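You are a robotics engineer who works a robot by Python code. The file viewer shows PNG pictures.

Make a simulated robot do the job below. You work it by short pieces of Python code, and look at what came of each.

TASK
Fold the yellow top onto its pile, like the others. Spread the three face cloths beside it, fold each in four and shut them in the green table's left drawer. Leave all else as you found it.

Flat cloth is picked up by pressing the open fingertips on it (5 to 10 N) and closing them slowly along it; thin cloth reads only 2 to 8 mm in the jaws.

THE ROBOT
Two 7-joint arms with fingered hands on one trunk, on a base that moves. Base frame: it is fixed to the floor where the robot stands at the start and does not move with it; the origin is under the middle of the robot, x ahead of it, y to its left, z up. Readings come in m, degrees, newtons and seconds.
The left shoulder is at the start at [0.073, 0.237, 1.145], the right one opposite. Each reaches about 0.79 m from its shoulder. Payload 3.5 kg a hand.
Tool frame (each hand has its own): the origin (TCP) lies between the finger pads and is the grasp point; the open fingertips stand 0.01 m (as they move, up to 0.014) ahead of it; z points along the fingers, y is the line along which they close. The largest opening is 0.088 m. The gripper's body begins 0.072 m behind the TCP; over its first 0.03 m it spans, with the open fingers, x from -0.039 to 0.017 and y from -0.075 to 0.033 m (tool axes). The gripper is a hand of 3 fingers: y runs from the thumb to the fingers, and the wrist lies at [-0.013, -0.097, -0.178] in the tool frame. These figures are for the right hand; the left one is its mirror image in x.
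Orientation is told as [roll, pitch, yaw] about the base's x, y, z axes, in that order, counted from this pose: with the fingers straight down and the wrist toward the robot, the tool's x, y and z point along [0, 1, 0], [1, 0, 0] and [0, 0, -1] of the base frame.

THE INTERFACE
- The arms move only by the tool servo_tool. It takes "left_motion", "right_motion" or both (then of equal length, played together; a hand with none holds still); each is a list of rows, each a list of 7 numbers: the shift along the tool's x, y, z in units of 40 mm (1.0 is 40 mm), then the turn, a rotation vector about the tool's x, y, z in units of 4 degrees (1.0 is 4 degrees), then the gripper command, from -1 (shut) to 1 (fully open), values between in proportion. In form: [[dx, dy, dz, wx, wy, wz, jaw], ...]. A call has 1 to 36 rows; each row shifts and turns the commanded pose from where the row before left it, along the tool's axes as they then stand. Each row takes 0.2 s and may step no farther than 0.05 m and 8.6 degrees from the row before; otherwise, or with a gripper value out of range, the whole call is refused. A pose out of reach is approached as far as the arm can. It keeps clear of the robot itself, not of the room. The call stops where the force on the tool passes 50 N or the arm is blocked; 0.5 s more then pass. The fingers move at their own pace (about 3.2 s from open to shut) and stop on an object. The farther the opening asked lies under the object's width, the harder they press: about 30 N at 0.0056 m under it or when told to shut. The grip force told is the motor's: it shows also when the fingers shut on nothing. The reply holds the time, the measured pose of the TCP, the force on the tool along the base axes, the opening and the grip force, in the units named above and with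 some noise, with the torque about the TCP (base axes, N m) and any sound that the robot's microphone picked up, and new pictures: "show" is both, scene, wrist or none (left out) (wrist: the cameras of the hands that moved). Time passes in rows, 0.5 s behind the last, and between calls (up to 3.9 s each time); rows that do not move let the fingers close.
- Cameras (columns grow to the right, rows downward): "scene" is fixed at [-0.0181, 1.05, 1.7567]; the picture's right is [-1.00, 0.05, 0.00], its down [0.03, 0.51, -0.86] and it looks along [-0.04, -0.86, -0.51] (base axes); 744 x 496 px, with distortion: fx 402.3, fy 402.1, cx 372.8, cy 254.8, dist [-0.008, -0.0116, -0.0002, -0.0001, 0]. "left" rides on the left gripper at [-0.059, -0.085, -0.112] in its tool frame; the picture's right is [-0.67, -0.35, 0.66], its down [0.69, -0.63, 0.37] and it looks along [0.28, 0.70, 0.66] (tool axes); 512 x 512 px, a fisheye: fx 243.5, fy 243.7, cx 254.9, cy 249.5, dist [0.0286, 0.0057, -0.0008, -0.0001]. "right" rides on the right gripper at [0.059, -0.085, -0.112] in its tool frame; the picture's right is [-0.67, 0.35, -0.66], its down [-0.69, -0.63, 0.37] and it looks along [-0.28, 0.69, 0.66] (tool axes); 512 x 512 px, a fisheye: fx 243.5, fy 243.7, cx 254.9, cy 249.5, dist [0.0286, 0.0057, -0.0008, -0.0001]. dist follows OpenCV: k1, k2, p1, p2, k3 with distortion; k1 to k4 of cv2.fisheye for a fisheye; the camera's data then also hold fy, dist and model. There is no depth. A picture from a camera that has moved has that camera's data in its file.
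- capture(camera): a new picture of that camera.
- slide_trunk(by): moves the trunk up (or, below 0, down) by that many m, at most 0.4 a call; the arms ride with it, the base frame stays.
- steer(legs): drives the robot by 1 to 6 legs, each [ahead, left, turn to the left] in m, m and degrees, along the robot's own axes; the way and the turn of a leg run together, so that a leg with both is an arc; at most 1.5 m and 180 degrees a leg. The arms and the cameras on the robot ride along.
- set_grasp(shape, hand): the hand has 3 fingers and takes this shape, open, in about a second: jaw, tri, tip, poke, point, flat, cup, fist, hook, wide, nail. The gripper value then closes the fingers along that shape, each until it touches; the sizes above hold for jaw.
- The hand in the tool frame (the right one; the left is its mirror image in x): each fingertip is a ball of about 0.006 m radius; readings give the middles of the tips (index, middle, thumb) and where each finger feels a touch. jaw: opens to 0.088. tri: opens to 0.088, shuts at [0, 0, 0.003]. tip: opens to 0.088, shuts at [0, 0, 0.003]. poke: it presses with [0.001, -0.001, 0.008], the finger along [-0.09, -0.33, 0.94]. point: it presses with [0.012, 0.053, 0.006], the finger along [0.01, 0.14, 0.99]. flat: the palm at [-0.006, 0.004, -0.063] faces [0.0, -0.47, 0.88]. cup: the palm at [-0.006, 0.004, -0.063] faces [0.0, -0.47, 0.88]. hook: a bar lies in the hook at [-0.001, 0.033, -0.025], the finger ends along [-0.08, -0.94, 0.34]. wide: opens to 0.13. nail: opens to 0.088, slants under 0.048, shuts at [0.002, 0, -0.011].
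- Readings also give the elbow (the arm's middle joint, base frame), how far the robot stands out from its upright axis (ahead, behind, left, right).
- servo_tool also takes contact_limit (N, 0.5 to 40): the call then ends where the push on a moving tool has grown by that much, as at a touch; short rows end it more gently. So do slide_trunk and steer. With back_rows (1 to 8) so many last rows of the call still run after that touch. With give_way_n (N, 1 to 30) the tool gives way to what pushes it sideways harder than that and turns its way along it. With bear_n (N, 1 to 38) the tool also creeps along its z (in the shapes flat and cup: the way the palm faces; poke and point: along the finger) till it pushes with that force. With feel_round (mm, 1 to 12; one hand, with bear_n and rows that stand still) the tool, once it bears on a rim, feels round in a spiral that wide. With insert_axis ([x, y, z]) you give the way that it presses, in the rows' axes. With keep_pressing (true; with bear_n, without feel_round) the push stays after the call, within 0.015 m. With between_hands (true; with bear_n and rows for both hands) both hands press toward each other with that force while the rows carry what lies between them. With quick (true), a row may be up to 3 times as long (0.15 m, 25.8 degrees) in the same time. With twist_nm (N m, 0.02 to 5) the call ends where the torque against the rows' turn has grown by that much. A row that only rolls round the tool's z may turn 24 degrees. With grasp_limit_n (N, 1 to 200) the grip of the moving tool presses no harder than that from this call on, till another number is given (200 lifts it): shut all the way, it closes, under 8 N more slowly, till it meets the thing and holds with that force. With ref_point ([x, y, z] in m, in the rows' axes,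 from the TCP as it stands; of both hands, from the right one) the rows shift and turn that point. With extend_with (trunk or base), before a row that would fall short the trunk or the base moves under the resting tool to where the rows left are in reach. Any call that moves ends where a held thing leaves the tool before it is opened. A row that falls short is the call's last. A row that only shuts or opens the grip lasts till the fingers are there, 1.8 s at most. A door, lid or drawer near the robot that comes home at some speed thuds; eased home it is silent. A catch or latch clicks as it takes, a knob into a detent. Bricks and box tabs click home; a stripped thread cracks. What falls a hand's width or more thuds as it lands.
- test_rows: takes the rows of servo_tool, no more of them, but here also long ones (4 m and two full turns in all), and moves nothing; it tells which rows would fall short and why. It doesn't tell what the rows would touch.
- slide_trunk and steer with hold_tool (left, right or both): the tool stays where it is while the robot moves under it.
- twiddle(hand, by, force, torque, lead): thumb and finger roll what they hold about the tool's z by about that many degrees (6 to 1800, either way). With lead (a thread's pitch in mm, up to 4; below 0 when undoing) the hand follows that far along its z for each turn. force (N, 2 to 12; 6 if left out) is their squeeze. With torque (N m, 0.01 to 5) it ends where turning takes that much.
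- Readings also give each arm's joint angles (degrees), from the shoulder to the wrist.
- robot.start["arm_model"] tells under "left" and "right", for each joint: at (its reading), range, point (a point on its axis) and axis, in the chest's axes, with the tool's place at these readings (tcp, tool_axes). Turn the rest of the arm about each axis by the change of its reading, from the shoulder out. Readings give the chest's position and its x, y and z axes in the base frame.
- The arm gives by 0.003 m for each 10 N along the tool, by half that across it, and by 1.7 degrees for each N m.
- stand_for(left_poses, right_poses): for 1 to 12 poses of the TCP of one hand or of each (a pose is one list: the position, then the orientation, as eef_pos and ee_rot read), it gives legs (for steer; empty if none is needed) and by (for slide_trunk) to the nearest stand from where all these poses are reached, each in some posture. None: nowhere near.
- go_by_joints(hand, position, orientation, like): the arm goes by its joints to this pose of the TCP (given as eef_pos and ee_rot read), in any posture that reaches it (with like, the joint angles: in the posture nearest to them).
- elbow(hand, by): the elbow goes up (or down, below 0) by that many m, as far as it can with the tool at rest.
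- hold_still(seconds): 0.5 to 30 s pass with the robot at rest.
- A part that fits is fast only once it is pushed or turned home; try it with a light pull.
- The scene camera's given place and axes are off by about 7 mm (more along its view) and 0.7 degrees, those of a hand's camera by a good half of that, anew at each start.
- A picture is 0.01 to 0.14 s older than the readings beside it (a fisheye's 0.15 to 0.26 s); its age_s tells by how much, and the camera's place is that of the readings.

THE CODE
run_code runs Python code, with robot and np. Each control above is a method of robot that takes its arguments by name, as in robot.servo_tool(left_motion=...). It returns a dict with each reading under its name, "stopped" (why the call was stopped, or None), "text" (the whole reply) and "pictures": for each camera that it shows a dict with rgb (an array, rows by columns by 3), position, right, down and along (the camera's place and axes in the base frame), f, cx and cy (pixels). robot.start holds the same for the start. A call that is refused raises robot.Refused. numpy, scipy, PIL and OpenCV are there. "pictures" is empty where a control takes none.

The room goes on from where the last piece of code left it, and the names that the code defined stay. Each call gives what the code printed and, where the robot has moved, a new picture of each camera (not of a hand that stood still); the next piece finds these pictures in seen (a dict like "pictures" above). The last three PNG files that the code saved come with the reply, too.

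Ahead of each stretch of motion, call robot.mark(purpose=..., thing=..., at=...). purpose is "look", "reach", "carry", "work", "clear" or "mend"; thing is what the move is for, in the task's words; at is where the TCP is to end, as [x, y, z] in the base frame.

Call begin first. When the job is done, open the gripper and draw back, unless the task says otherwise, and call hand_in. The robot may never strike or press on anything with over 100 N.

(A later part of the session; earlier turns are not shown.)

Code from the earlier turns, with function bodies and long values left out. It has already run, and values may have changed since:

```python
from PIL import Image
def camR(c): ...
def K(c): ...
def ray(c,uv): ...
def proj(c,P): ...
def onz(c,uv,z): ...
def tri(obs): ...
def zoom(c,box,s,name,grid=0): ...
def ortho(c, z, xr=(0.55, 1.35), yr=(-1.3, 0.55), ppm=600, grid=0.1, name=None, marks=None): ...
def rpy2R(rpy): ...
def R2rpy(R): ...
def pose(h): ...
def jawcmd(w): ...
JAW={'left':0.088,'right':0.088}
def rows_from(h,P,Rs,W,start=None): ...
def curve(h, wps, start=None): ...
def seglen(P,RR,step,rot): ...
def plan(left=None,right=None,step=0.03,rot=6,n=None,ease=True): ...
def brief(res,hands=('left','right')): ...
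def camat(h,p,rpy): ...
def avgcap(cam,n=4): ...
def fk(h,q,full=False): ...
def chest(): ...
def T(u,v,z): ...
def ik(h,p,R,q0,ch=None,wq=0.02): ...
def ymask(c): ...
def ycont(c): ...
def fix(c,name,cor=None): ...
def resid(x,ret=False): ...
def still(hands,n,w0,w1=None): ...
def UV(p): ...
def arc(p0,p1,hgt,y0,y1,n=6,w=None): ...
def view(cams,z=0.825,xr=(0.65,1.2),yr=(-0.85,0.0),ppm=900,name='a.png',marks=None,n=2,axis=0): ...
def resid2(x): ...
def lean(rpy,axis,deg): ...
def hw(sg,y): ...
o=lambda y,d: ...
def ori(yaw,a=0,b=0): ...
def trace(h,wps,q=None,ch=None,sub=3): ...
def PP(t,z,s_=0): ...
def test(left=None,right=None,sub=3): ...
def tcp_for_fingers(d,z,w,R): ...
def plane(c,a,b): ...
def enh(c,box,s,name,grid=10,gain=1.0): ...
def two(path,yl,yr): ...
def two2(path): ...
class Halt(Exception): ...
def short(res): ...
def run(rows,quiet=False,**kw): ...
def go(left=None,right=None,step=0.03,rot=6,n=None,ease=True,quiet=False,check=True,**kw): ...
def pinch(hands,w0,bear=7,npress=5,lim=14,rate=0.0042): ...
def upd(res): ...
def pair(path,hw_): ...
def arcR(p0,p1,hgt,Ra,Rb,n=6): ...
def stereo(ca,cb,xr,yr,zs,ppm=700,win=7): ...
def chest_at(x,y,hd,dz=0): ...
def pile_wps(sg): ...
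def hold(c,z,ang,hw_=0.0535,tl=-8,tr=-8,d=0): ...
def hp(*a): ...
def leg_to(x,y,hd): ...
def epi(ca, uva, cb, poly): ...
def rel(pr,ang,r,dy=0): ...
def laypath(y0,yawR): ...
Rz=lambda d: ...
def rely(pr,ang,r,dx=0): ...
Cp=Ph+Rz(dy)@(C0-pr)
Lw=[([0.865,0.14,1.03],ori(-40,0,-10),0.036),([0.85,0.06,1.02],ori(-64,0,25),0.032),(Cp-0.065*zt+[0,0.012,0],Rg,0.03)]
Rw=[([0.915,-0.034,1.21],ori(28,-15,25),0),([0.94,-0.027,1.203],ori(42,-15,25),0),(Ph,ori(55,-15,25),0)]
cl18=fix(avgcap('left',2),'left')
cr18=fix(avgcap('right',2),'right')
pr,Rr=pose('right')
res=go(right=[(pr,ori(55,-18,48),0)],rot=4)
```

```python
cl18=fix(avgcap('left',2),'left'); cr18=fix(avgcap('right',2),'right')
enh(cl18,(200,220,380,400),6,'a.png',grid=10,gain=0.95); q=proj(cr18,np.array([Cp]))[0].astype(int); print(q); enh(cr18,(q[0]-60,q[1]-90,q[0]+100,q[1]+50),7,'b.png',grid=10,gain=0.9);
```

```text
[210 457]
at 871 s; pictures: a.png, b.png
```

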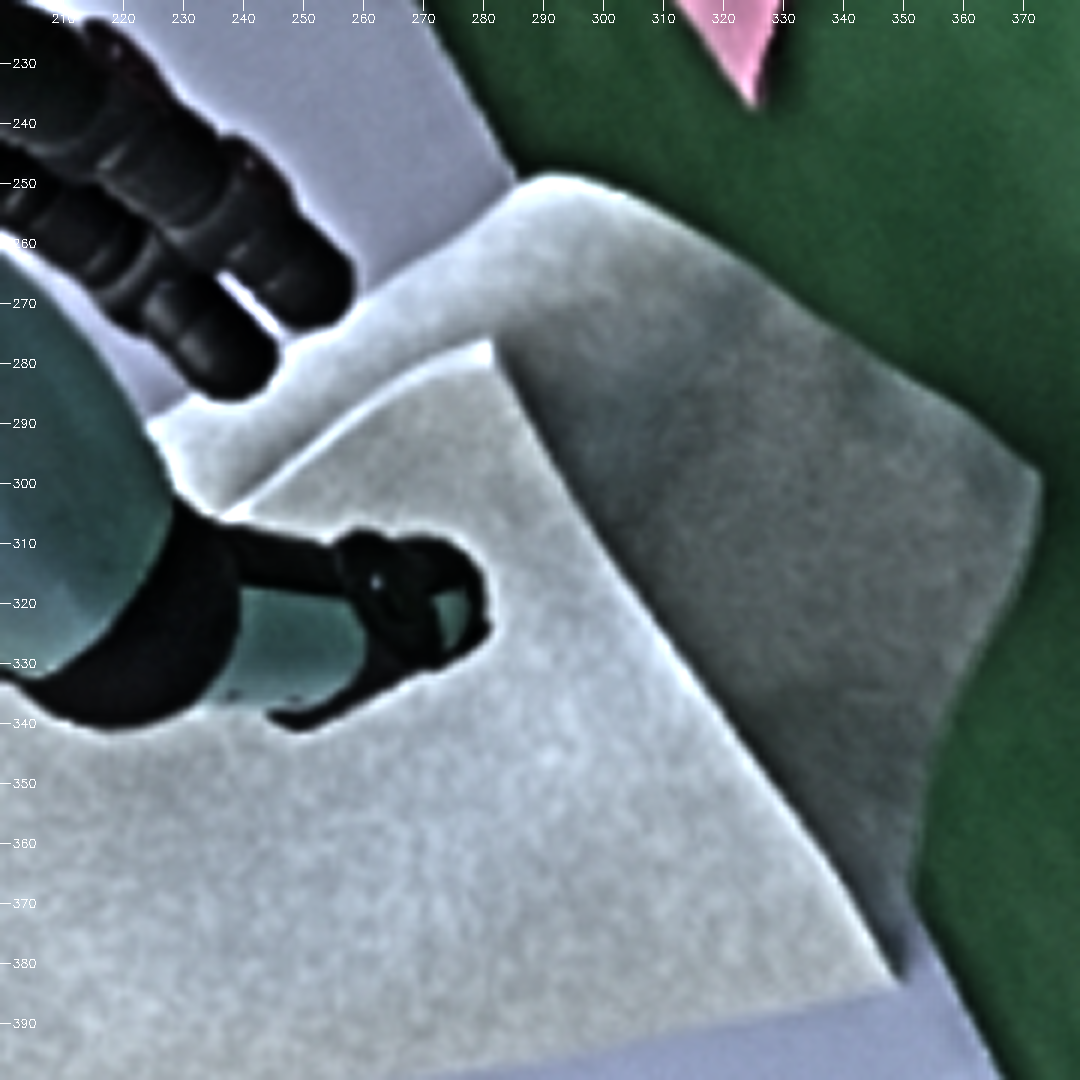

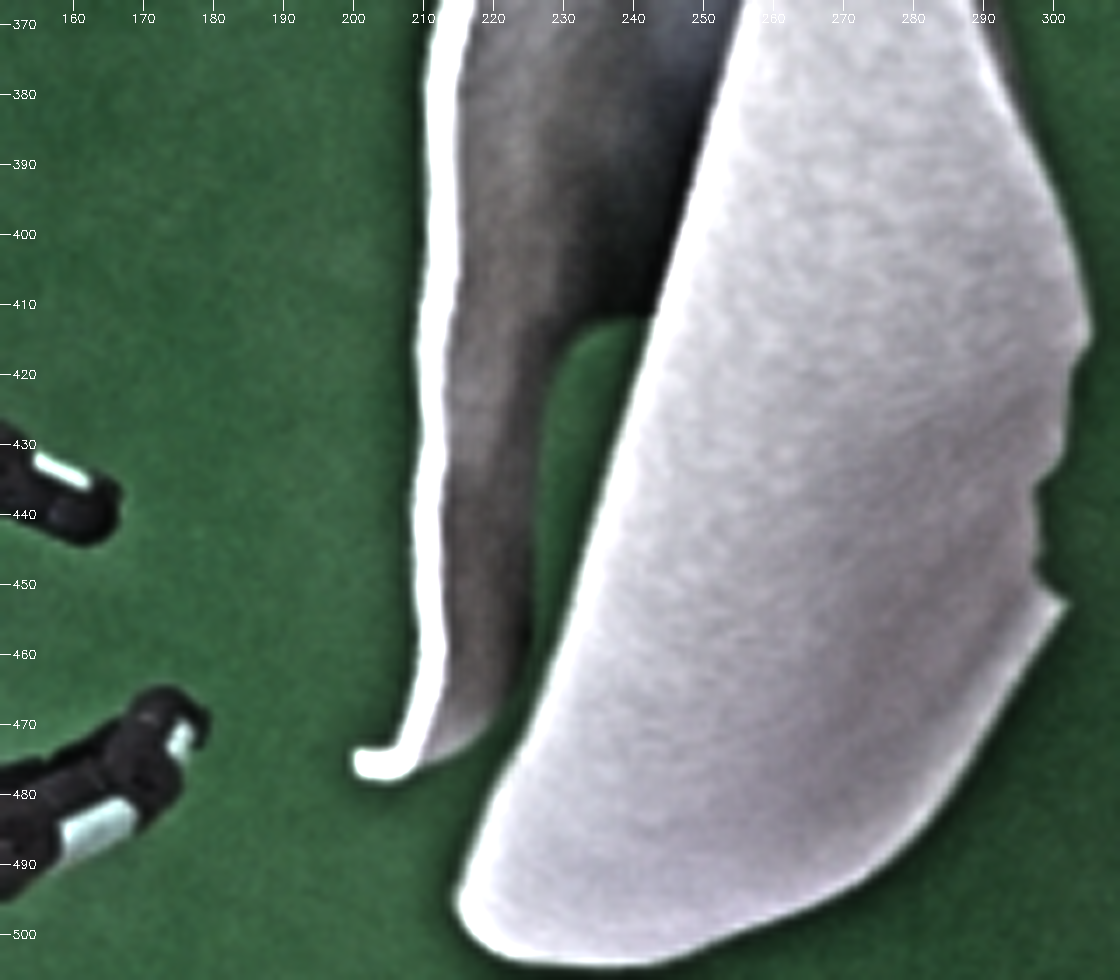

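```python
C,e=tri([(cl18,(281,278)),(cr18,(200.5,475.5))]); print('C',C,e,np.linalg.norm(C-pose('right')[0]))
eCB=[(200.5,475.5),(207,475),(211,463),(210.5,440),(211.5,410)]
for uv in [(272,280),(262,286),(250,295),(238,304)]: print('CB',epi(cl18,uv,cr18,eCB))
eCD=[(200.5,477),(209,476),(219,471),(225,458),(227,430),(230,415),(240,412)]
for uv in [(286,288),(292,298),(300,311),(315,334)]: print('CD',epi(cl18,uv,cr18,eCD))
lobe=[(240,425),(232,452),(222,477),(215,494),(220,502),(236,504)]
for uv in [(293,249),(305,253),(278,258),(262,268)]: print('lobe',epi(cl18,uv,cr18,lobe))
print(onz(cr18,[(232,452),(226,468),(222,477),(215,494)],0.965))
```

```text
C [ 0.9009 -0.0503  0.9512] [0.0033 0.0033] 0.2548072370311274
CB (array([ 0.9092, -0.0524,  0.9584]), array([0.0001, 0.0001]), array([207.8333, 472.5   ]))
CB (array([ 0.9114, -0.0516,  0.9685]), array([0., 0.]), array([208.8333, 469.5   ]))
CB (array([ 0.9148, -0.0493,  0.9814]), array([0.0001, 0.0001]), array([210.5, 464.5]))
CB (array([ 0.9168, -0.0466,  0.9942]), array([0.0001, 0.0001]), array([210.9167, 459.1667]))
CD (array([ 0.9244, -0.0466,  0.9471]), array([0.0001, 0.0001]), array([220.    , 468.8333]))
CD (array([ 0.9301, -0.0371,  0.9452]), array([0.0001, 0.0001]), array([223.25  , 461.7917]))
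CD (array([ 0.9354, -0.0234,  0.9431]), array([0.0002, 0.0002]), array([225.4167, 452.1667]))
CD (array([0.9414, 0.0011, 0.939 ]), array([0.0004, 0.0004]), array([226.5, 437. ]))
lobe (array([ 0.9119, -0.0761,  0.9255]), array([0., 0.]), array([215.4167, 494.6667]))
lobe (array([ 0.9143, -0.068 ,  0.9162]), array([0.0002, 0.0002]), array([216.75, 489.75]))
lobe (array([ 0.9143, -0.0745,  0.9424]), array([0.0002, 0.0002]), array([216.1667, 491.1667]))
lobe (array([ 0.9182, -0.0725,  0.9603]), array([0.0002, 0.0002]), array([218.2083, 486.2083]))
[[ 0.9428 -0.032   0.965 ]
 [ 0.9316 -0.0518  0.965 ]
 [ 0.9248 -0.0625  0.965 ]
 [ 0.9131 -0.0823  0.965 ]]
at 871 s; pictures: none, as the robot has not moved
```

```python
G=np.array([0.9205,-0.046,0.962]); Rg=ori(-63,0,56); zt=Rg[:,2]; P=G-0.005*Rg[:,1]
robot.mark(purpose='reach',thing='white face cloth',at=P.round(3).tolist())
res=go(left=[(P-0.045*zt,Rg,0.022),(P-0.003*zt,Rg,0.022)],step=0.012,rot=4)
c=fix(avgcap('left',1),'left'); enh(c,(190,220,350,380),6,'a.png',grid=20,gain=0.95)
c2=fix(avgcap('right',1),'right'); enh(c2,(150,400,290,510),8,'b.png',grid=20,gain=0.9);
```

```text
L [0.9163, -0.0429, 0.963] [55.8, 0.4, -62.9] F [-1.6, 1.7, 0.8] w 0.0214 g 0.1 elb [0.8, 0.26, 1.1089] q [88.5, 24.1, -80.3, 109.9, 51.5, -108.7, 62.6]
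   left joints allow a turn about the tool's z of : [130.0, -100.0]
at 875 s; pictures: scene, left, a.png, b.png
```

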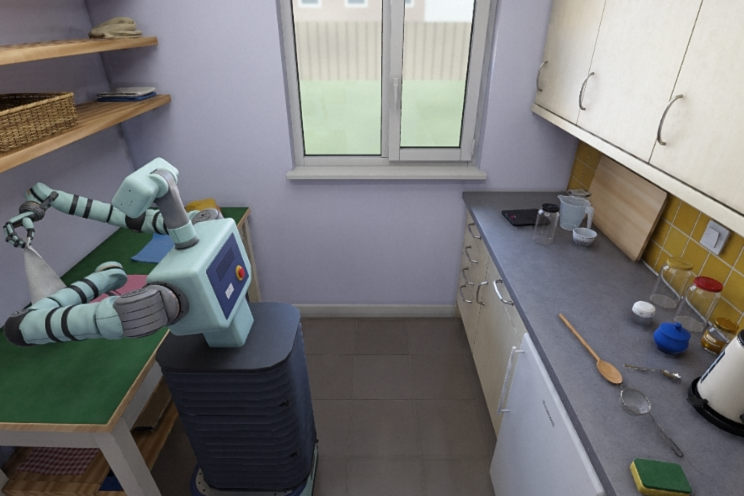

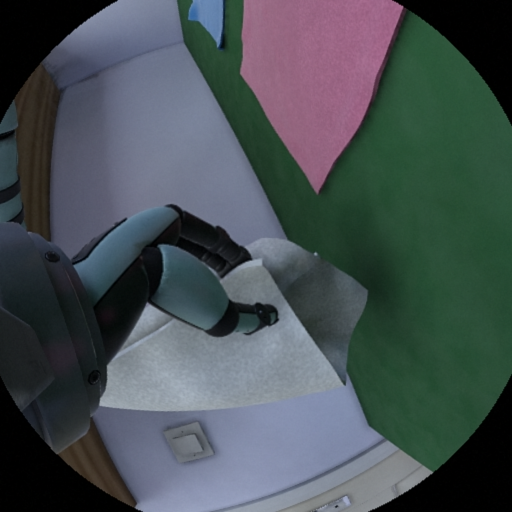

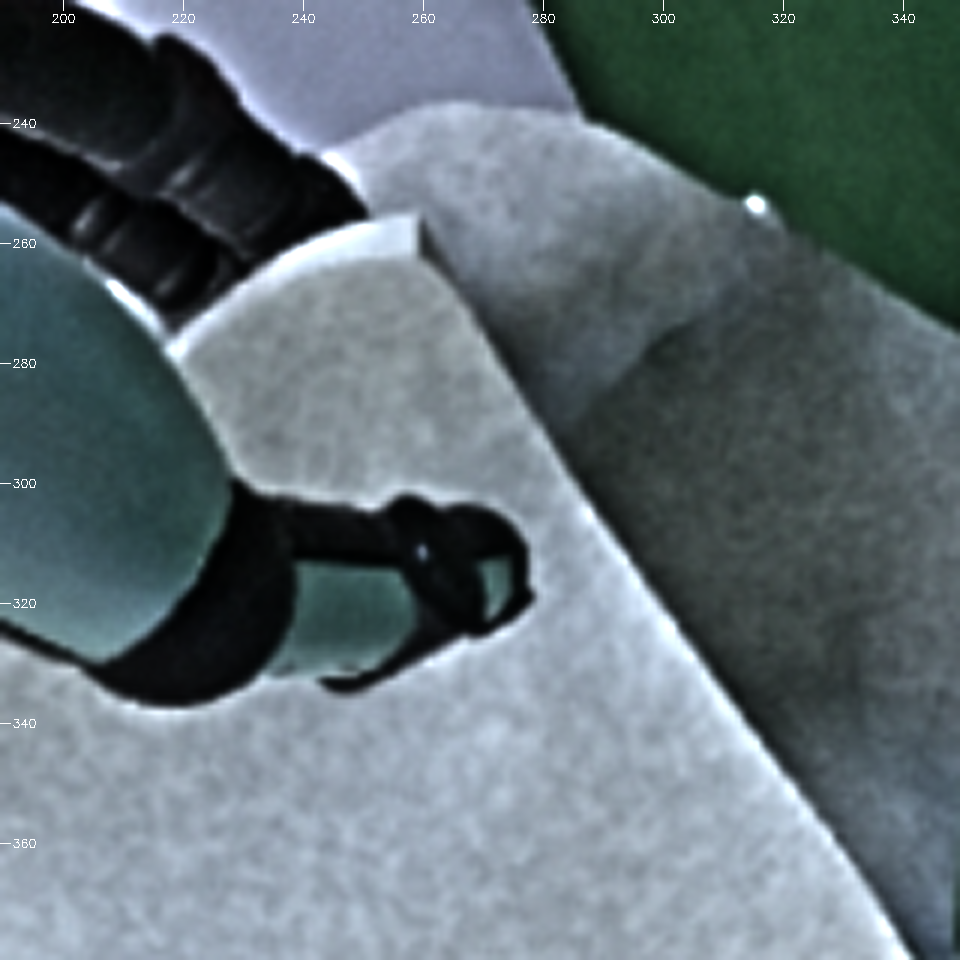

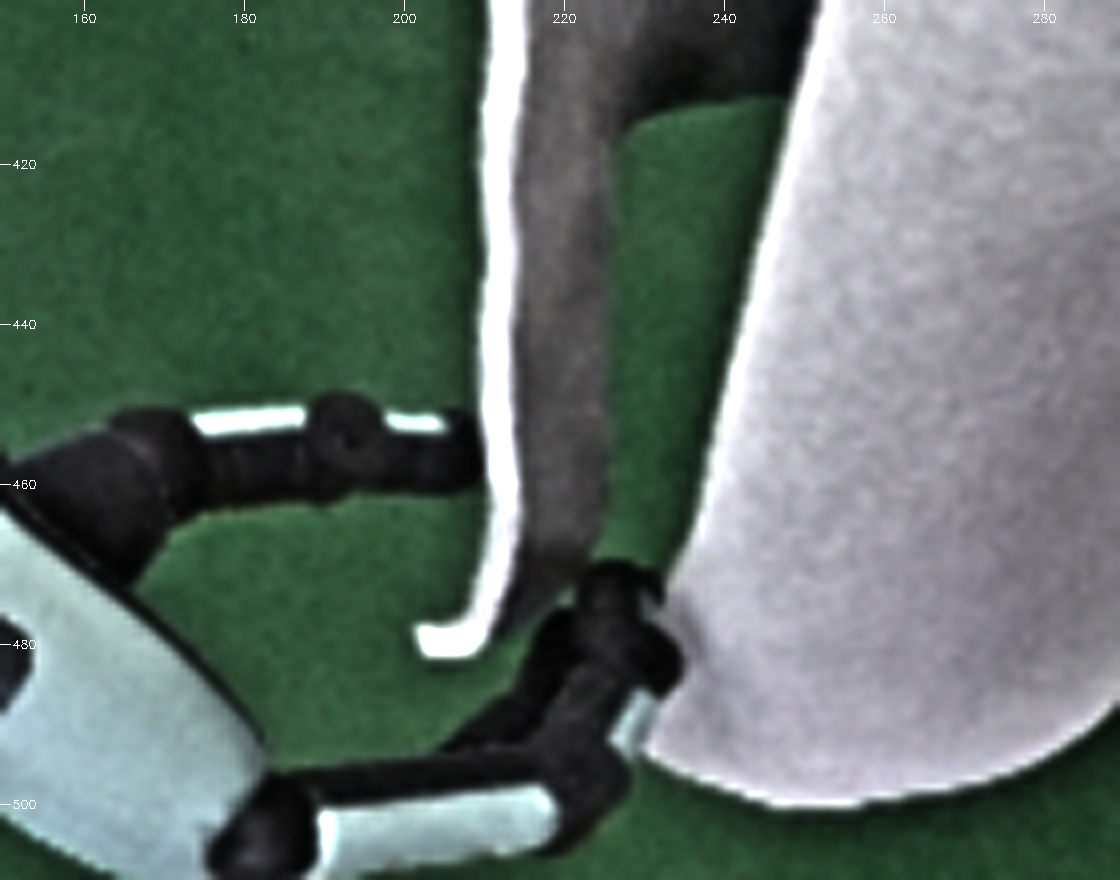

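```python
res=run(still(['left'],7,0.022,0.0),grasp_limit_n=7); JAW['left']=0.0
print(res['left_fingertips'],np.linalg.norm(pose('left')[0]-pose('right')[0]))
R1,R2,R3=[0.97,-0.015,1.195],[0.98,-0.005,1.17],[0.985,0.0,1.13]
Lw=[(rel(R1,38,0.237,-0.012),ori(-72,0,42),0),(rel(R2,64,0.238,-0.002),ori(-82,0,22),0),(rel(R3,90,0.239,0.008),ori(-92,0,5),0)]
Rw=[(R1,ori(60,-14,38),0),(R2,ori(68,-10,28),0),(R3,ori(76,-6,18),0)]
trace('left',Lw); trace('right',Rw)
if res['left_width']>0.004:
    robot.mark(purpose='work',thing='white face cloth',at=R3)
    res=go(Lw,Rw,step=0.018,rot=4.5)
    for h in ('left','right'): print(res[h+'_fingertips'])
```

```text
L [0.9164, -0.043, 0.9632] [55.8, 0.4, -62.9] F [-1.7, 1.8, 1.1] w 0.0088 g 7.5 elb [0.8, 0.26, 1.1089] q [88.5, 24.1, -80.3, 109.9, 51.5, -108.8, 62.6]
   left_mean force : [-1.58, 1.79, 0.86]
   right_mean force : [1.38, 1.16, 3.14]
   left joints allow a turn about the tool's z of : [130.0, -100.0]
[[-0.0053, 0.008, 0.0018], [0.0096, 0.0091, 0.0022], [0.0006, -0.0055, 0.0013]] 0.2391709848622948
[ 0.824 -0.027  1.008] [ 100.   35.  -79.  130.   69. -102.   71.] err 0.0 elb [0.8  0.29 1.18] wr [0.69 0.03 1.15] cam [0.68 0.02 1.05]
[ 0.766 -0.007  1.066] [104.  48. -66. 135.  93. -81.  54.] err 0.0 elb [0.78 0.36 1.23] wr [0.7  0.08 1.24] cam [0.66 0.06 1.15]
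[0.746 0.008 1.13 ] [102.  53. -54. 123. 127. -79.  30.] err 0.0 elb [0.77 0.38 1.23] wr [0.75 0.11 1.31] cam [0.68 0.1  1.24]
[ 0.97  -0.015  1.195] [  90.   22.   -5.   51.  134. -123.   34.] err 0.0 elb [ 0.78 -0.23  1.14] wr [ 1.01 -0.18  1.3 ] cam [ 0.93 -0.12  1.3 ]
[ 0.98  -0.005  1.17 ] [  94.   20.   -9.   42.  131. -127.   24.] err 0.0 elb [ 0.78 -0.21  1.16] wr [ 1.02 -0.15  1.3 ] cam [ 0.94 -0.1   1.28]
[0.985 0.    1.13 ] [  94.   19.  -16.   43.  129. -126.   13.] err 0.0 elb [ 0.78 -0.2   1.16] wr [ 1.02 -0.13  1.28] cam [ 0.94 -0.09  1.25]
L [0.7458, 0.0097, 1.1299] [5.3, -0.2, -91.9] F [0.2, 0.4, 1.1] w 0.0071 g 6.8 elb [0.786, 0.365, 1.192] q [94.0, 46.7, -42.3, 124.1, 126.1, -92.0, 38.5]
R [0.9845, 0.001, 1.1302] [17.9, -6.1, 76.1] F [-1.6, 0.0, 1.0] w 0.0054 g 6.8 elb [0.775, -0.228, 1.171] q [95.6, 25.5, -32.7, 45.8, 139.3, -115.0, 7.4]
   left joints allow a turn about the tool's z of : [50.0, -140.0]
   right joints allow a turn about the tool's z of : [140.0, -10.0]
[[-0.0053, 0.008, 0.0018], [0.0088, 0.0092, 0.0031], [0.0007, -0.0049, 0.0015]]
[[0.0051, 0.006, 0.0038], [-0.0085, 0.0061, 0.0022], [-0.0006, -0.0068, 0.0009]]
at 884 s; pictures: scene, right, left
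```

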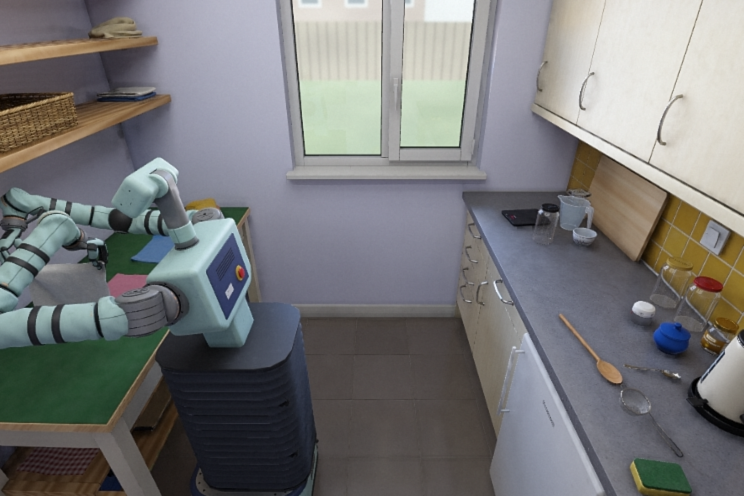

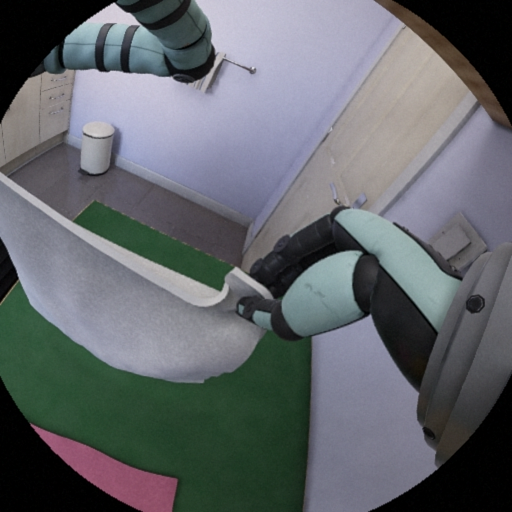

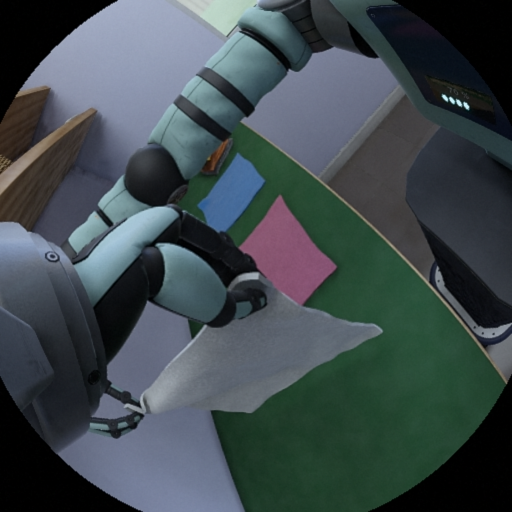

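```python
cl19=fix(avgcap('left',2),'left'); cr19=fix(avgcap('right',2),'right')
enh(cl19,(130,260,400,430),4,'a.png',grid=20,gain=1.0); enh(cr19,(0,160,290,400),4,'b.png',grid=20,gain=0.9)
bot=[(0,237),(20,280),(30,303),(70,335),(110,362),(160,379),(203,382),(235,368),(262,338)]
for uv in [(382,331),(345,350),(300,380),(270,397),(251,412)]: print(epi(cl19,uv,cr19,bot))
def laypathW(y0,yawR):
    zs=[1.125,1.088,1.06,1.01,0.945,0.885,0.843]; ys=y0-np.array([0,0.008,0.078,0.165,0.228,0.262,0.28])
    Lw=[([0.742,y+0.006,z],ori(-92,a,5),0) for y,z,a in zip(ys,zs,[0,0,2,5,9,13,15])]; Rw=[([0.98,y-0.006,z],ori(yw,a,b),0) for y,z,yw,b,a in zip(ys,zs,np.linspace(yawR,78,7),np.linspace(6,12,7),[-4,-4,-6,-9,-12,-15,-15])]
    return Lw,Rw
for y0,yw in [(0.22,62),(0.21,62),(0.20,62),(0.20,66),(0.19,66)]:
    print(y0,yw,test(*laypathW(y0,yw))['text'][:130])
```

```text
(array([0.7574, 0.0178, 0.8418]), array([0.0002, 0.0002]), array([ 48.3333, 317.6667]))
(array([0.8225, 0.0038, 0.8548]), array([0.0001, 0.0001]), array([ 76.6667, 339.5   ]))
(array([ 0.9308, -0.0046,  0.8505]), array([0.0001, 0.0001]), array([139.1667, 371.9167]))
(array([ 0.991 , -0.0033,  0.8777]), array([0.0003, 0.0003]), array([179.7083, 380.375 ]))
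(array([1.0314, 0.0074, 0.8995]), array([0., 0.]), array([211. , 378.5]))
21 rows: ['every row is in reach']
0.22 62 every row is in reach
left fingertips at the last pose, as now bent (base frame): [[0.736, -0.059, 0.837], [0.75, -0.063, 0.838], 
21 rows: ['every row is in reach']
0.21 62 every row is in reach
left fingertips at the last pose, as now bent (base frame): [[0.736, -0.069, 0.837], [0.75, -0.073, 0.838], 
21 rows: ['every row is in reach']
0.2 62 every row is in reach
left fingertips at the last pose, as now bent (base frame): [[0.736, -0.079, 0.837], [0.75, -0.083, 0.838], 
21 rows: ['every row is in reach']
0.2 66 every row is in reach
left fingertips at the last pose, as now bent (base frame): [[0.736, -0.079, 0.837], [0.75, -0.083, 0.838], 
21 rows: ['every row is in reach']
0.19 66 every row is in reach
left fingertips at the last pose, as now bent (base frame): [[0.736, -0.089, 0.837], [0.75, -0.093, 0.838],
at 886 s; pictures: scene, a.png, b.png
```

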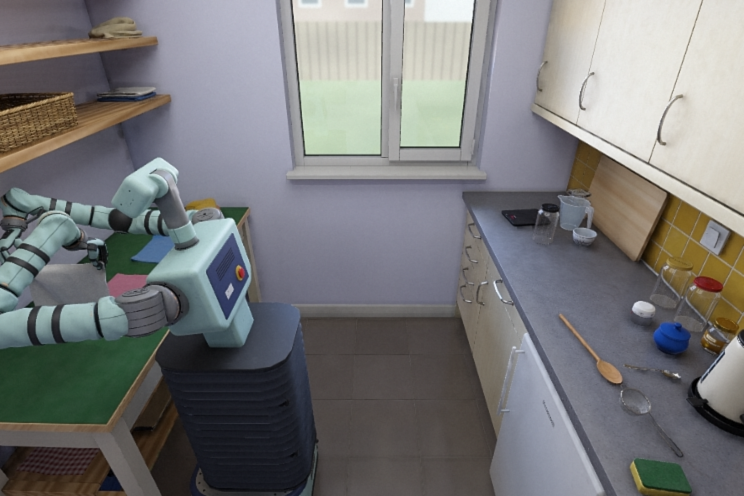

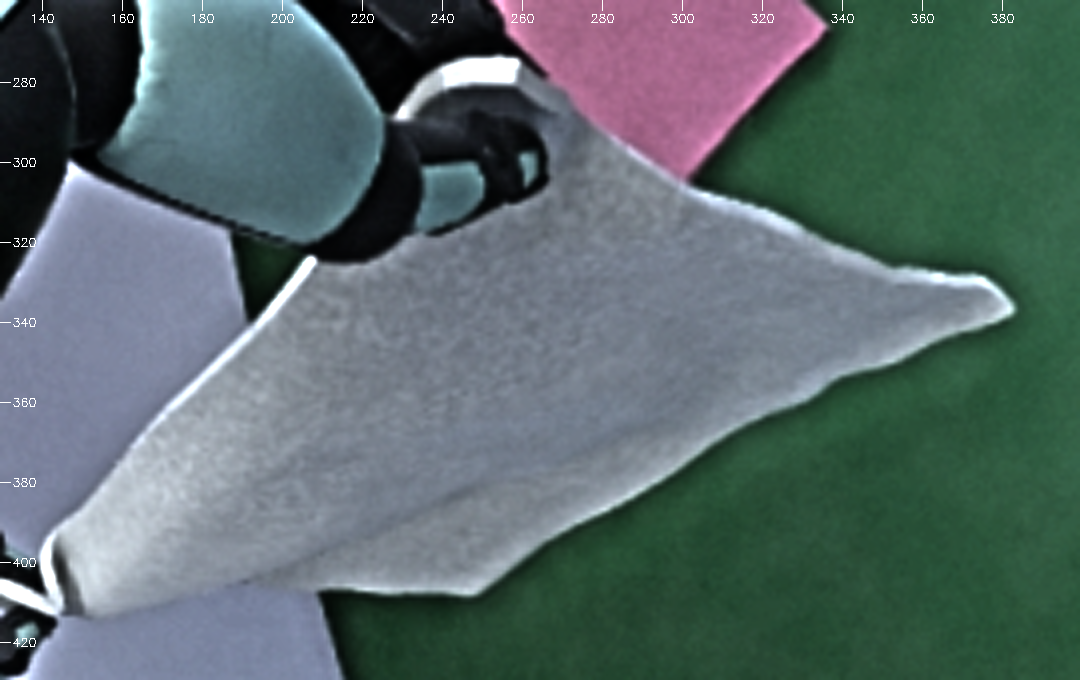

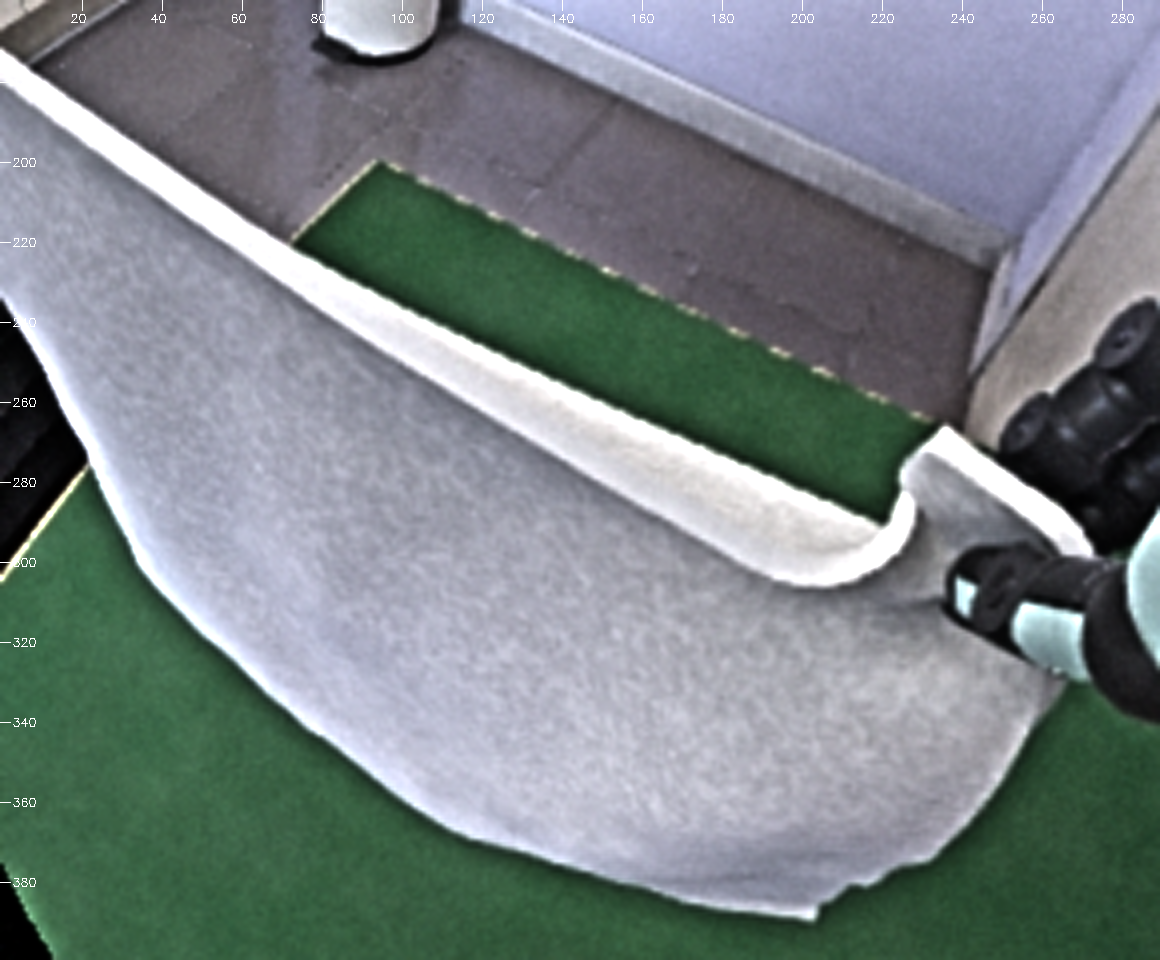

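```python
Lw,Rw=laypathW(0.215,62)
robot.mark(purpose='work',thing='white face cloth',at=[0.98,-0.071,0.843])
res=go(Lw,Rw,step=0.022)
```

```text
L [0.742, -0.0599, 0.8421] [4.8, 15.0, -92.0] F [0.9, 1.7, 1.8] w 0.0051 g 7.4 elb [0.766, 0.272, 1.004] q [68.0, 19.6, -68.3, 110.0, 84.2, -94.4, 35.0]
R [0.9797, -0.073, 0.8426] [12.1, -15.0, 78.0] F [-0.4, 1.0, 2.7] w 0.0054 g 7.5 elb [0.718, -0.291, 0.997] q [60.3, 27.2, -31.6, 53.8, 124.5, -90.6, -35.5]
   left joints allow a turn about the tool's z of : [110.0, -70.0]
   right joints allow a turn about the tool's z of : [160.0, -20.0]
at 893 s; pictures: scene, right, left
```

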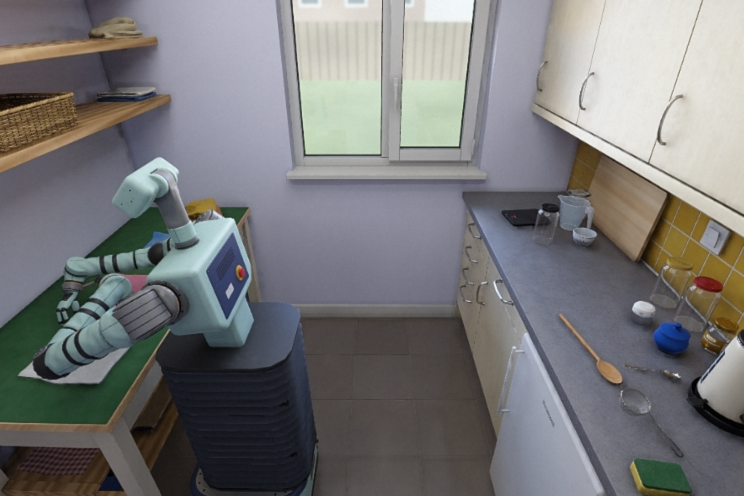

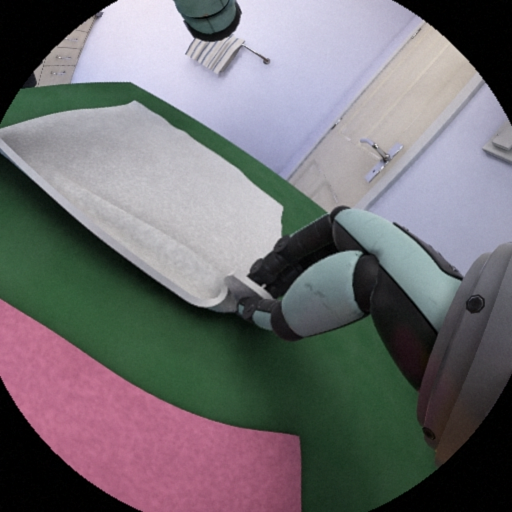

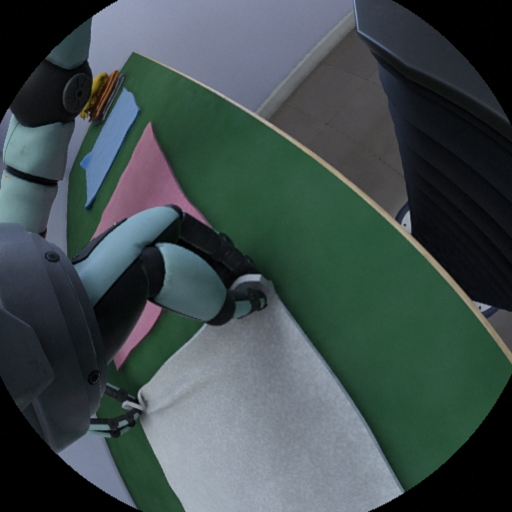

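```python
pl,Rl=pose('left'); pr,Rr=pose('right')
robot.mark(purpose='clear',thing='white face cloth',at=[0.92,0.21,0.98])
res=go(left=[(pl+[0,-0.003,0.001],None,0.022),(pl+[0,-0.008,0.007],None,0.042),(pl+[0.005,0.0,0.055],ori(-88,10,4),0.05),([0.88,0.22,0.99],ori(-30,0,0),0.055)],
       right=[(pr+[0,-0.003,0.001],None,0.022),(pr+[0,-0.008,0.007],None,0.042),(pr+[0,-0.008,0.055],ori(74,-12,10),0.05),([0.90,-0.09,0.99],ori(30,0),0.055)],n=20)
cs=view(['left','right','scene'],z=0.826,xr=(0.64,1.10),yr=(-0.16,0.30),ppm=1000,axis=1)
```

```text
L [0.8796, 0.2201, 0.9908] [0.0, 0.0, -30.4] F [-1.2, 1.5, 0.8] w 0.0558 g 0.1 elb [0.66, 0.525, 1.118] q [53.8, 76.2, -33.6, 129.3, 93.4, -83.8, 62.0]
R [0.9003, -0.0888, 0.9903] [-0.2, 0.2, 30.1] F [0.2, 1.2, 0.4] w 0.0544 g 0.1 elb [0.697, -0.397, 1.098] q [69.9, 55.4, -46.6, 117.9, 89.5, -91.3, 66.4]
   left joints allow a turn about the tool's z of : [100.0, -70.0]
   right joints allow a turn about the tool's z of : [120.0, -110.0]
at 898 s; pictures: scene, right, left, a.png
```

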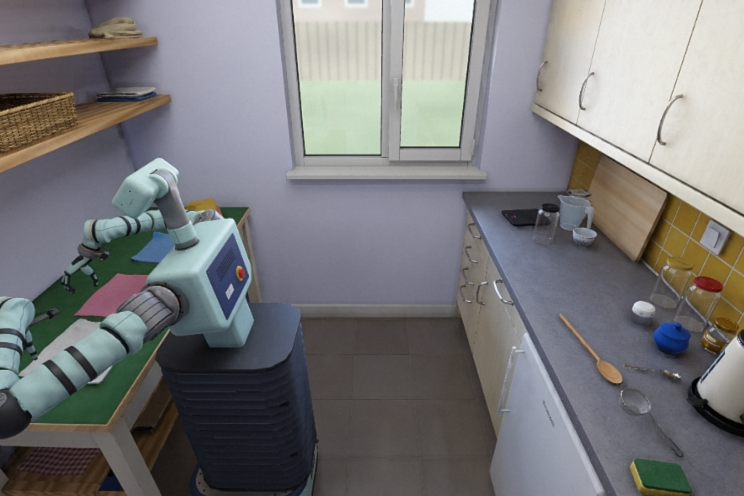

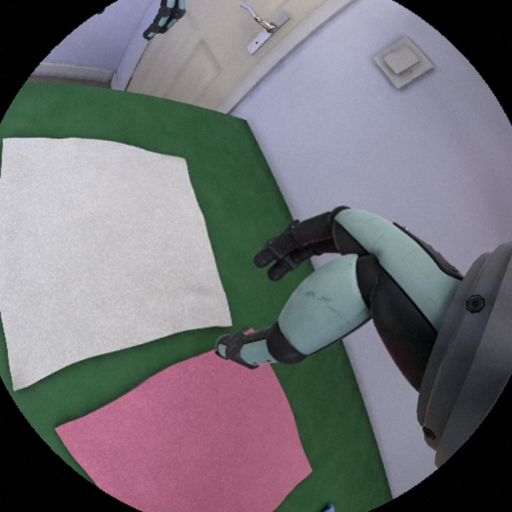

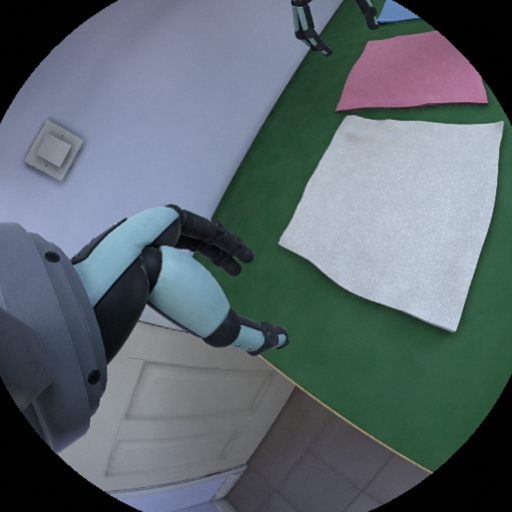

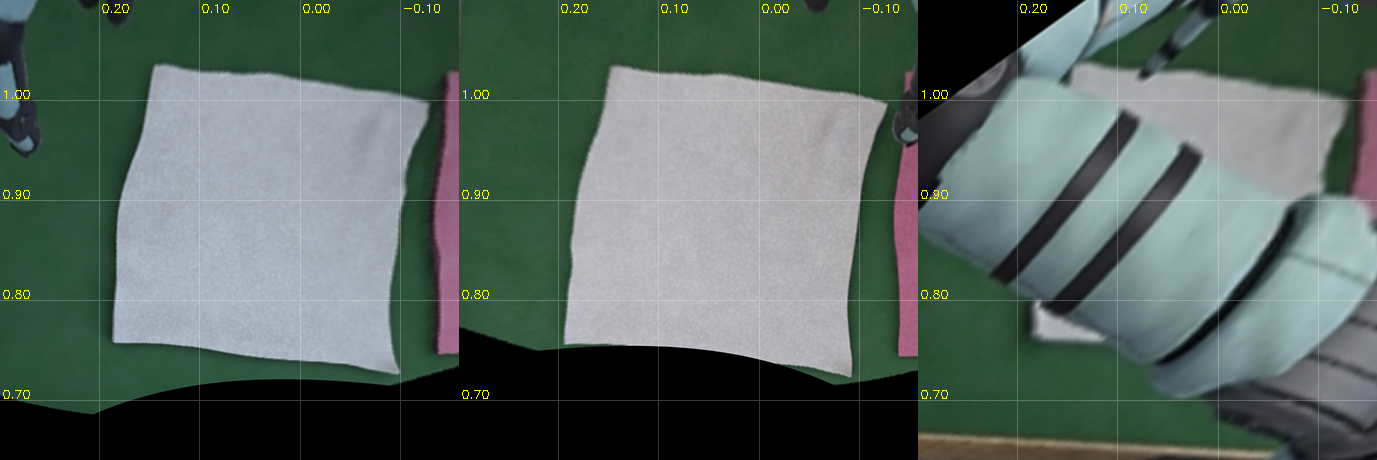

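```python
cl20,cr20=cs['left'],cs['right']
def frameQ(FL,FR,NL,NR):
    FL,FR,NL,NR=[np.array(p,float) for p in (FL,FR,NL,NR)]
    e=(FL+FR-NL-NR); e/=np.linalg.norm(e); return FL,FR,NL,NR,e,np.array([-e[1],e[0]]),np.degrees(np.arctan2(e[1],e[0]))
for nm,a,b in [('FL',(278.5,243),(185,157)),('FR',(347,114),(232,326)),('NL',(457,331),(3,138)),('NR',(503,122),(14,390))]:
    print(nm,onz(cl20,[a],0.826).round(3),onz(cr20,[b],0.826).round(3))
FL,FR,NL,NR,e_,n_,ang=frameQ((1.035,0.146),(0.997,-0.127),(0.758,0.188),(0.726,-0.095)); print(ang)
W0=0.042; half=W0/2+0.006
gL=np.r_[FL-e_*(0.012+half)-n_*0.024,0.837]; gR=np.r_[FR-e_*(0.012+half)+n_*0.034,0.837]
def fold_path(g,pend,yaw,a0=-1,a1=-25,b=0,hgt=0.065,zend=0.852,n=6):
    return [(p,R,0) for p,R in arcR(np.r_[g[:2],0.836],np.r_[pend[:2],zend],hgt,ori(yaw,a0,0),ori(yaw,a1,b),n)]
eL=NL+e_*(0.022+0.058)-n_*0.026; eR=NR+e_*(0.022+0.058)+n_*0.036
print(gL,gR,eL,eR,np.linalg.norm(gL-gR),np.linalg.norm(eL-eR))
for dyaw in (10,5,0):
    yL,yR=ang+dyaw,ang-dyaw
    Lw=[(gL+[0,0,0.04],ori(yL,-1),W0),(gL,ori(yL,-1),W0)]+fold_path(gL,eL,yL)+[(np.r_[eL-e_*0.06,0.843],ori(yL,-5),0.03)]
    Rw=[(gR+[0,0,0.04],ori(yR,-1),W0),(gR,ori(yR,-1),W0)]+fold_path(gR,eR,yR)+[(np.r_[eR-e_*0.06,0.843],ori(yR,-5),0.03)]
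    print(dyaw,test(Lw,Rw)['text'][:250])
trace('left',Lw); trace('right',Rw);
```

```text
FL [[1.033 0.145 0.826]] [[1.036 0.15  0.826]]
FR [[ 0.996 -0.132  0.826]] [[ 0.996 -0.13   0.826]]
NL [[0.755 0.186 0.826]] [[0.756 0.195 0.826]]
NR [[ 0.726 -0.097  0.826]] [[ 0.723 -0.092  0.826]]
-7.690501418874667
[0.9931 0.1274 0.837 ] [ 0.9629 -0.0881  0.837 ] [0.8338 0.1515] [ 0.8101 -0.07  ] 0.2176326127167234 0.22282197662701425
27 rows: ['every row is in reach']
10 every row is in reach
left fingertips at the last pose, as now bent (base frame): [[0.809, 0.156, 0.841], [0.808, 0.17, 0.842], [0.742, 0.158, 0.836]]
right fingertips at the last pose, as now bent (base frame): [[0.784, -0.068, 0.842], [0.78, -0.082
27 rows: ['every row is in reach']
5 every row is in reach
left fingertips at the last pose, as now bent (base frame): [[0.808, 0.153, 0.841], [0.809, 0.167, 0.842], [0.742, 0.16, 0.836]]
right fingertips at the last pose, as now bent (base frame): [[0.784, -0.066, 0.842], [0.781, -0.08
27 rows: ['every row is in reach']
0 every row is in reach
left fingertips at the last pose, as now bent (base frame): [[0.808, 0.15, 0.841], [0.809, 0.164, 0.842], [0.742, 0.164, 0.836]]
right fingertips at the last pose, as now bent (base frame): [[0.784, -0.062, 0.842], [0.782, -0.07
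[0.993 0.127 0.877] [ 65.  45. -57.  99.  64. -88.  87.] err 0.0 elb [0.75 0.4  1.04] wr [0.9  0.15 1.05] cam [0.9  0.08 0.99]
[0.993 0.127 0.837] [ 61.  43. -57.  96.  57. -84.  85.] err 0.0 elb [0.74 0.4  1.02] wr [0.9  0.15 1.01] cam [0.9  0.08 0.95]
[0.978 0.13  0.87 ] [ 59.  45. -54. 105.  56. -89.  90.] err 0.0 elb [0.74 0.41 1.02] wr [0.87 0.16 1.04] cam [0.88 0.08 0.97]
[0.95  0.134 0.897] [ 56.  48. -52. 116.  55. -96.  96.] err 0.0 elb [0.73 0.43 1.02] wr [0.83 0.16 1.06] cam [0.84 0.09 0.99]
[0.913 0.139 0.909] [  50.   48.  -47.  127.   52. -104.  100.] err 0.0 elb [0.71 0.44 1.  ] wr [0.78 0.17 1.06] cam [0.8 0.1 1. ]
[0.877 0.145 0.904] [  36.   42.  -40.  135.   42. -109.   95.] err 0.0 elb [0.66 0.43 0.94] wr [0.74 0.18 1.05] cam [0.76 0.1  0.99]
[0.848 0.149 0.883] [  19.   31.  -34.  139.   24. -102.   78.] err 0.0 elb [0.58 0.41 0.88] wr [0.7  0.18 1.01] cam [0.72 0.11 0.96]
[0.834 0.152 0.852] [  7.  26. -33. 137.   6. -85.  66.] err 0.0 elb [0.51 0.39 0.86] wr [0.67 0.19 0.97] cam [0.7  0.11 0.92]
[0.774 0.16  0.843] [   3.   11.  -25.  143.   29. -116.   60.] err 0.0 elb [0.48 0.32 0.84] wr [0.66 0.19 1.01] cam [0.67 0.11 0.95]
[ 0.963 -0.088  0.877] [ 70.  42. -63. 101.  65. -98. 107.] err 0.0 elb [ 0.72 -0.34  1.05] wr [ 0.86 -0.09  1.05] cam [ 0.88 -0.02  0.99]
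[ 0.963 -0.088  0.837] [ 63.  38. -60.  98.  58. -96. 103.] err 0.0 elb [ 0.71 -0.33  1.02] wr [ 0.86 -0.09  1.01] cam [ 0.88 -0.02  0.95]
[ 0.949 -0.086  0.87 ] [  60.   38.  -55.  106.   57. -105.  106.] err 0.0 elb [ 0.7  -0.34  1.01] wr [ 0.84 -0.08  1.04] cam [ 0.86 -0.02  0.97]
[ 0.922 -0.083  0.897] [  57.   38.  -52.  116.   57. -116.  112.] err 0.0 elb [ 0.69 -0.34  1.  ] wr [ 0.8  -0.08  1.06] cam [ 0.83 -0.01  0.99]
[ 0.886 -0.079  0.909] [  46.   30.  -43.  125.   51. -128.  110.] err 0.0 elb [ 0.66 -0.32  0.94] wr [ 0.75 -0.07  1.06] cam [ 0.79 -0.01  1.  ]
[ 0.851 -0.075  0.904] [  25.    9.  -33.  131.   21. -122.   79.] err 0.0 elb [ 0.57 -0.23  0.86] wr [ 0.71 -0.07  1.05] cam [ 0.75 -0.    0.99]
[ 0.824 -0.072  0.883] [  13.    6.  -37.  134.    3. -108.   69.] err 0.0 elb [ 0.5  -0.22  0.84] wr [ 0.67 -0.06  1.01] cam [0.71 0.   0.96]
[ 0.81  -0.07   0.852] [  7.  10. -41. 132. -10. -95.  71.] err 0.0 elb [ 0.46 -0.24  0.84] wr [ 0.65 -0.06  0.97] cam [0.69 0.01 0.92]
[ 0.751 -0.062  0.843] [   1.   -3.  -38.  138.    8. -119.   66.] err 0.0 elb [ 0.44 -0.17  0.84] wr [ 0.64 -0.06  1.01] cam [0.67 0.01 0.95]
at 898 s; pictures: scene
```

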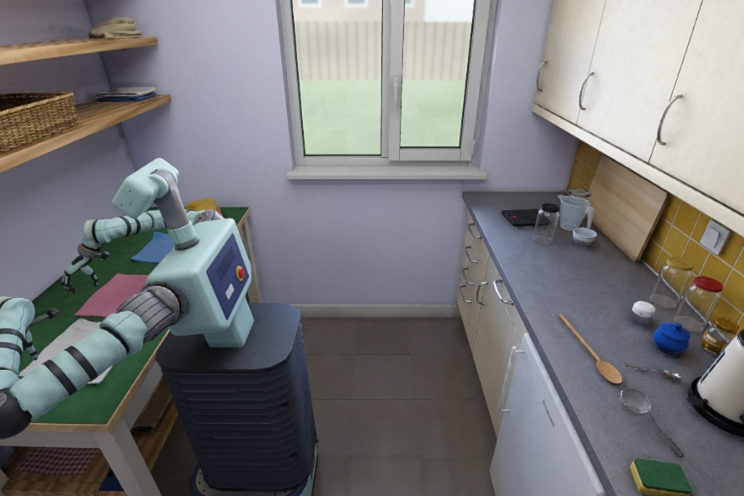

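```python
yL,yR=ang+5,ang-5
robot.mark(purpose='reach',thing='white face cloth',at=gL.round(3).tolist())
res=go([(gL+[-0.008,0.005,0.05],ori(yL-4,-1),W0),(gL,ori(yL,-1),W0)],[(gR+[-0.005,0,0.05],ori(yR+6,-1),W0),(gR,ori(yR,-1),W0)],step=0.025,rot=5)
res=pinch(['left','right'],W0,bear=7,npress=4,lim=7,rate=0.0038)
JAW['left']=JAW['right']=0.0
a=enh(fix(avgcap('left',1),'left'),(180,210,360,390),4,None,grid=20,gain=0.85); b=enh(fix(avgcap('right',1),'right'),(150,210,330,390),4,None,grid=20,gain=0.85)
Image.fromarray(np.concatenate([a,b],1)).save('a.png')
```

```text
L [0.9944, 0.1268, 0.8367] [0.0, -1.3, -2.5] F [-2.3, 1.8, 2.1] w 0.0422 g 0.2 elb [0.74, 0.388, 1.006] q [58.2, 39.8, -53.4, 96.8, 55.5, -90.8, 90.8]
R [0.9627, -0.0881, 0.837] [-0.2, -1.2, -12.5] F [0.4, 0.1, 1.6] w 0.0408 g 0.1 elb [0.715, -0.327, 1.019] q [63.5, 37.1, -61.2, 98.4, 58.9, -101.2, 110.6]
   left joints allow a turn about the tool's z of : [130.0, -100.0]
   right joints allow a turn about the tool's z of : [50.0, -150.0]
pressed [('left', 0.8345, 7.1), ('right', 0.8353, 4.9)]
left [0.9948, 0.1274, 0.8331] w 0.018 g 6.8 Fz 7.1 tips [[-0.006, 0.0114, 0.0022], [0.0086, 0.015, 0.0034], [-0.0014, -0.0078, 0.0001]]
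right [0.9637, -0.0885, 0.8339] w 0.018 g 7.2 Fz 6.6 tips [[0.0054, 0.012, 0.0017], [-0.0093, 0.0143, 0.0028], [-0.0004, -0.0103, 0.0007]]
at 905 s; pictures: scene, right, left, a.png
```

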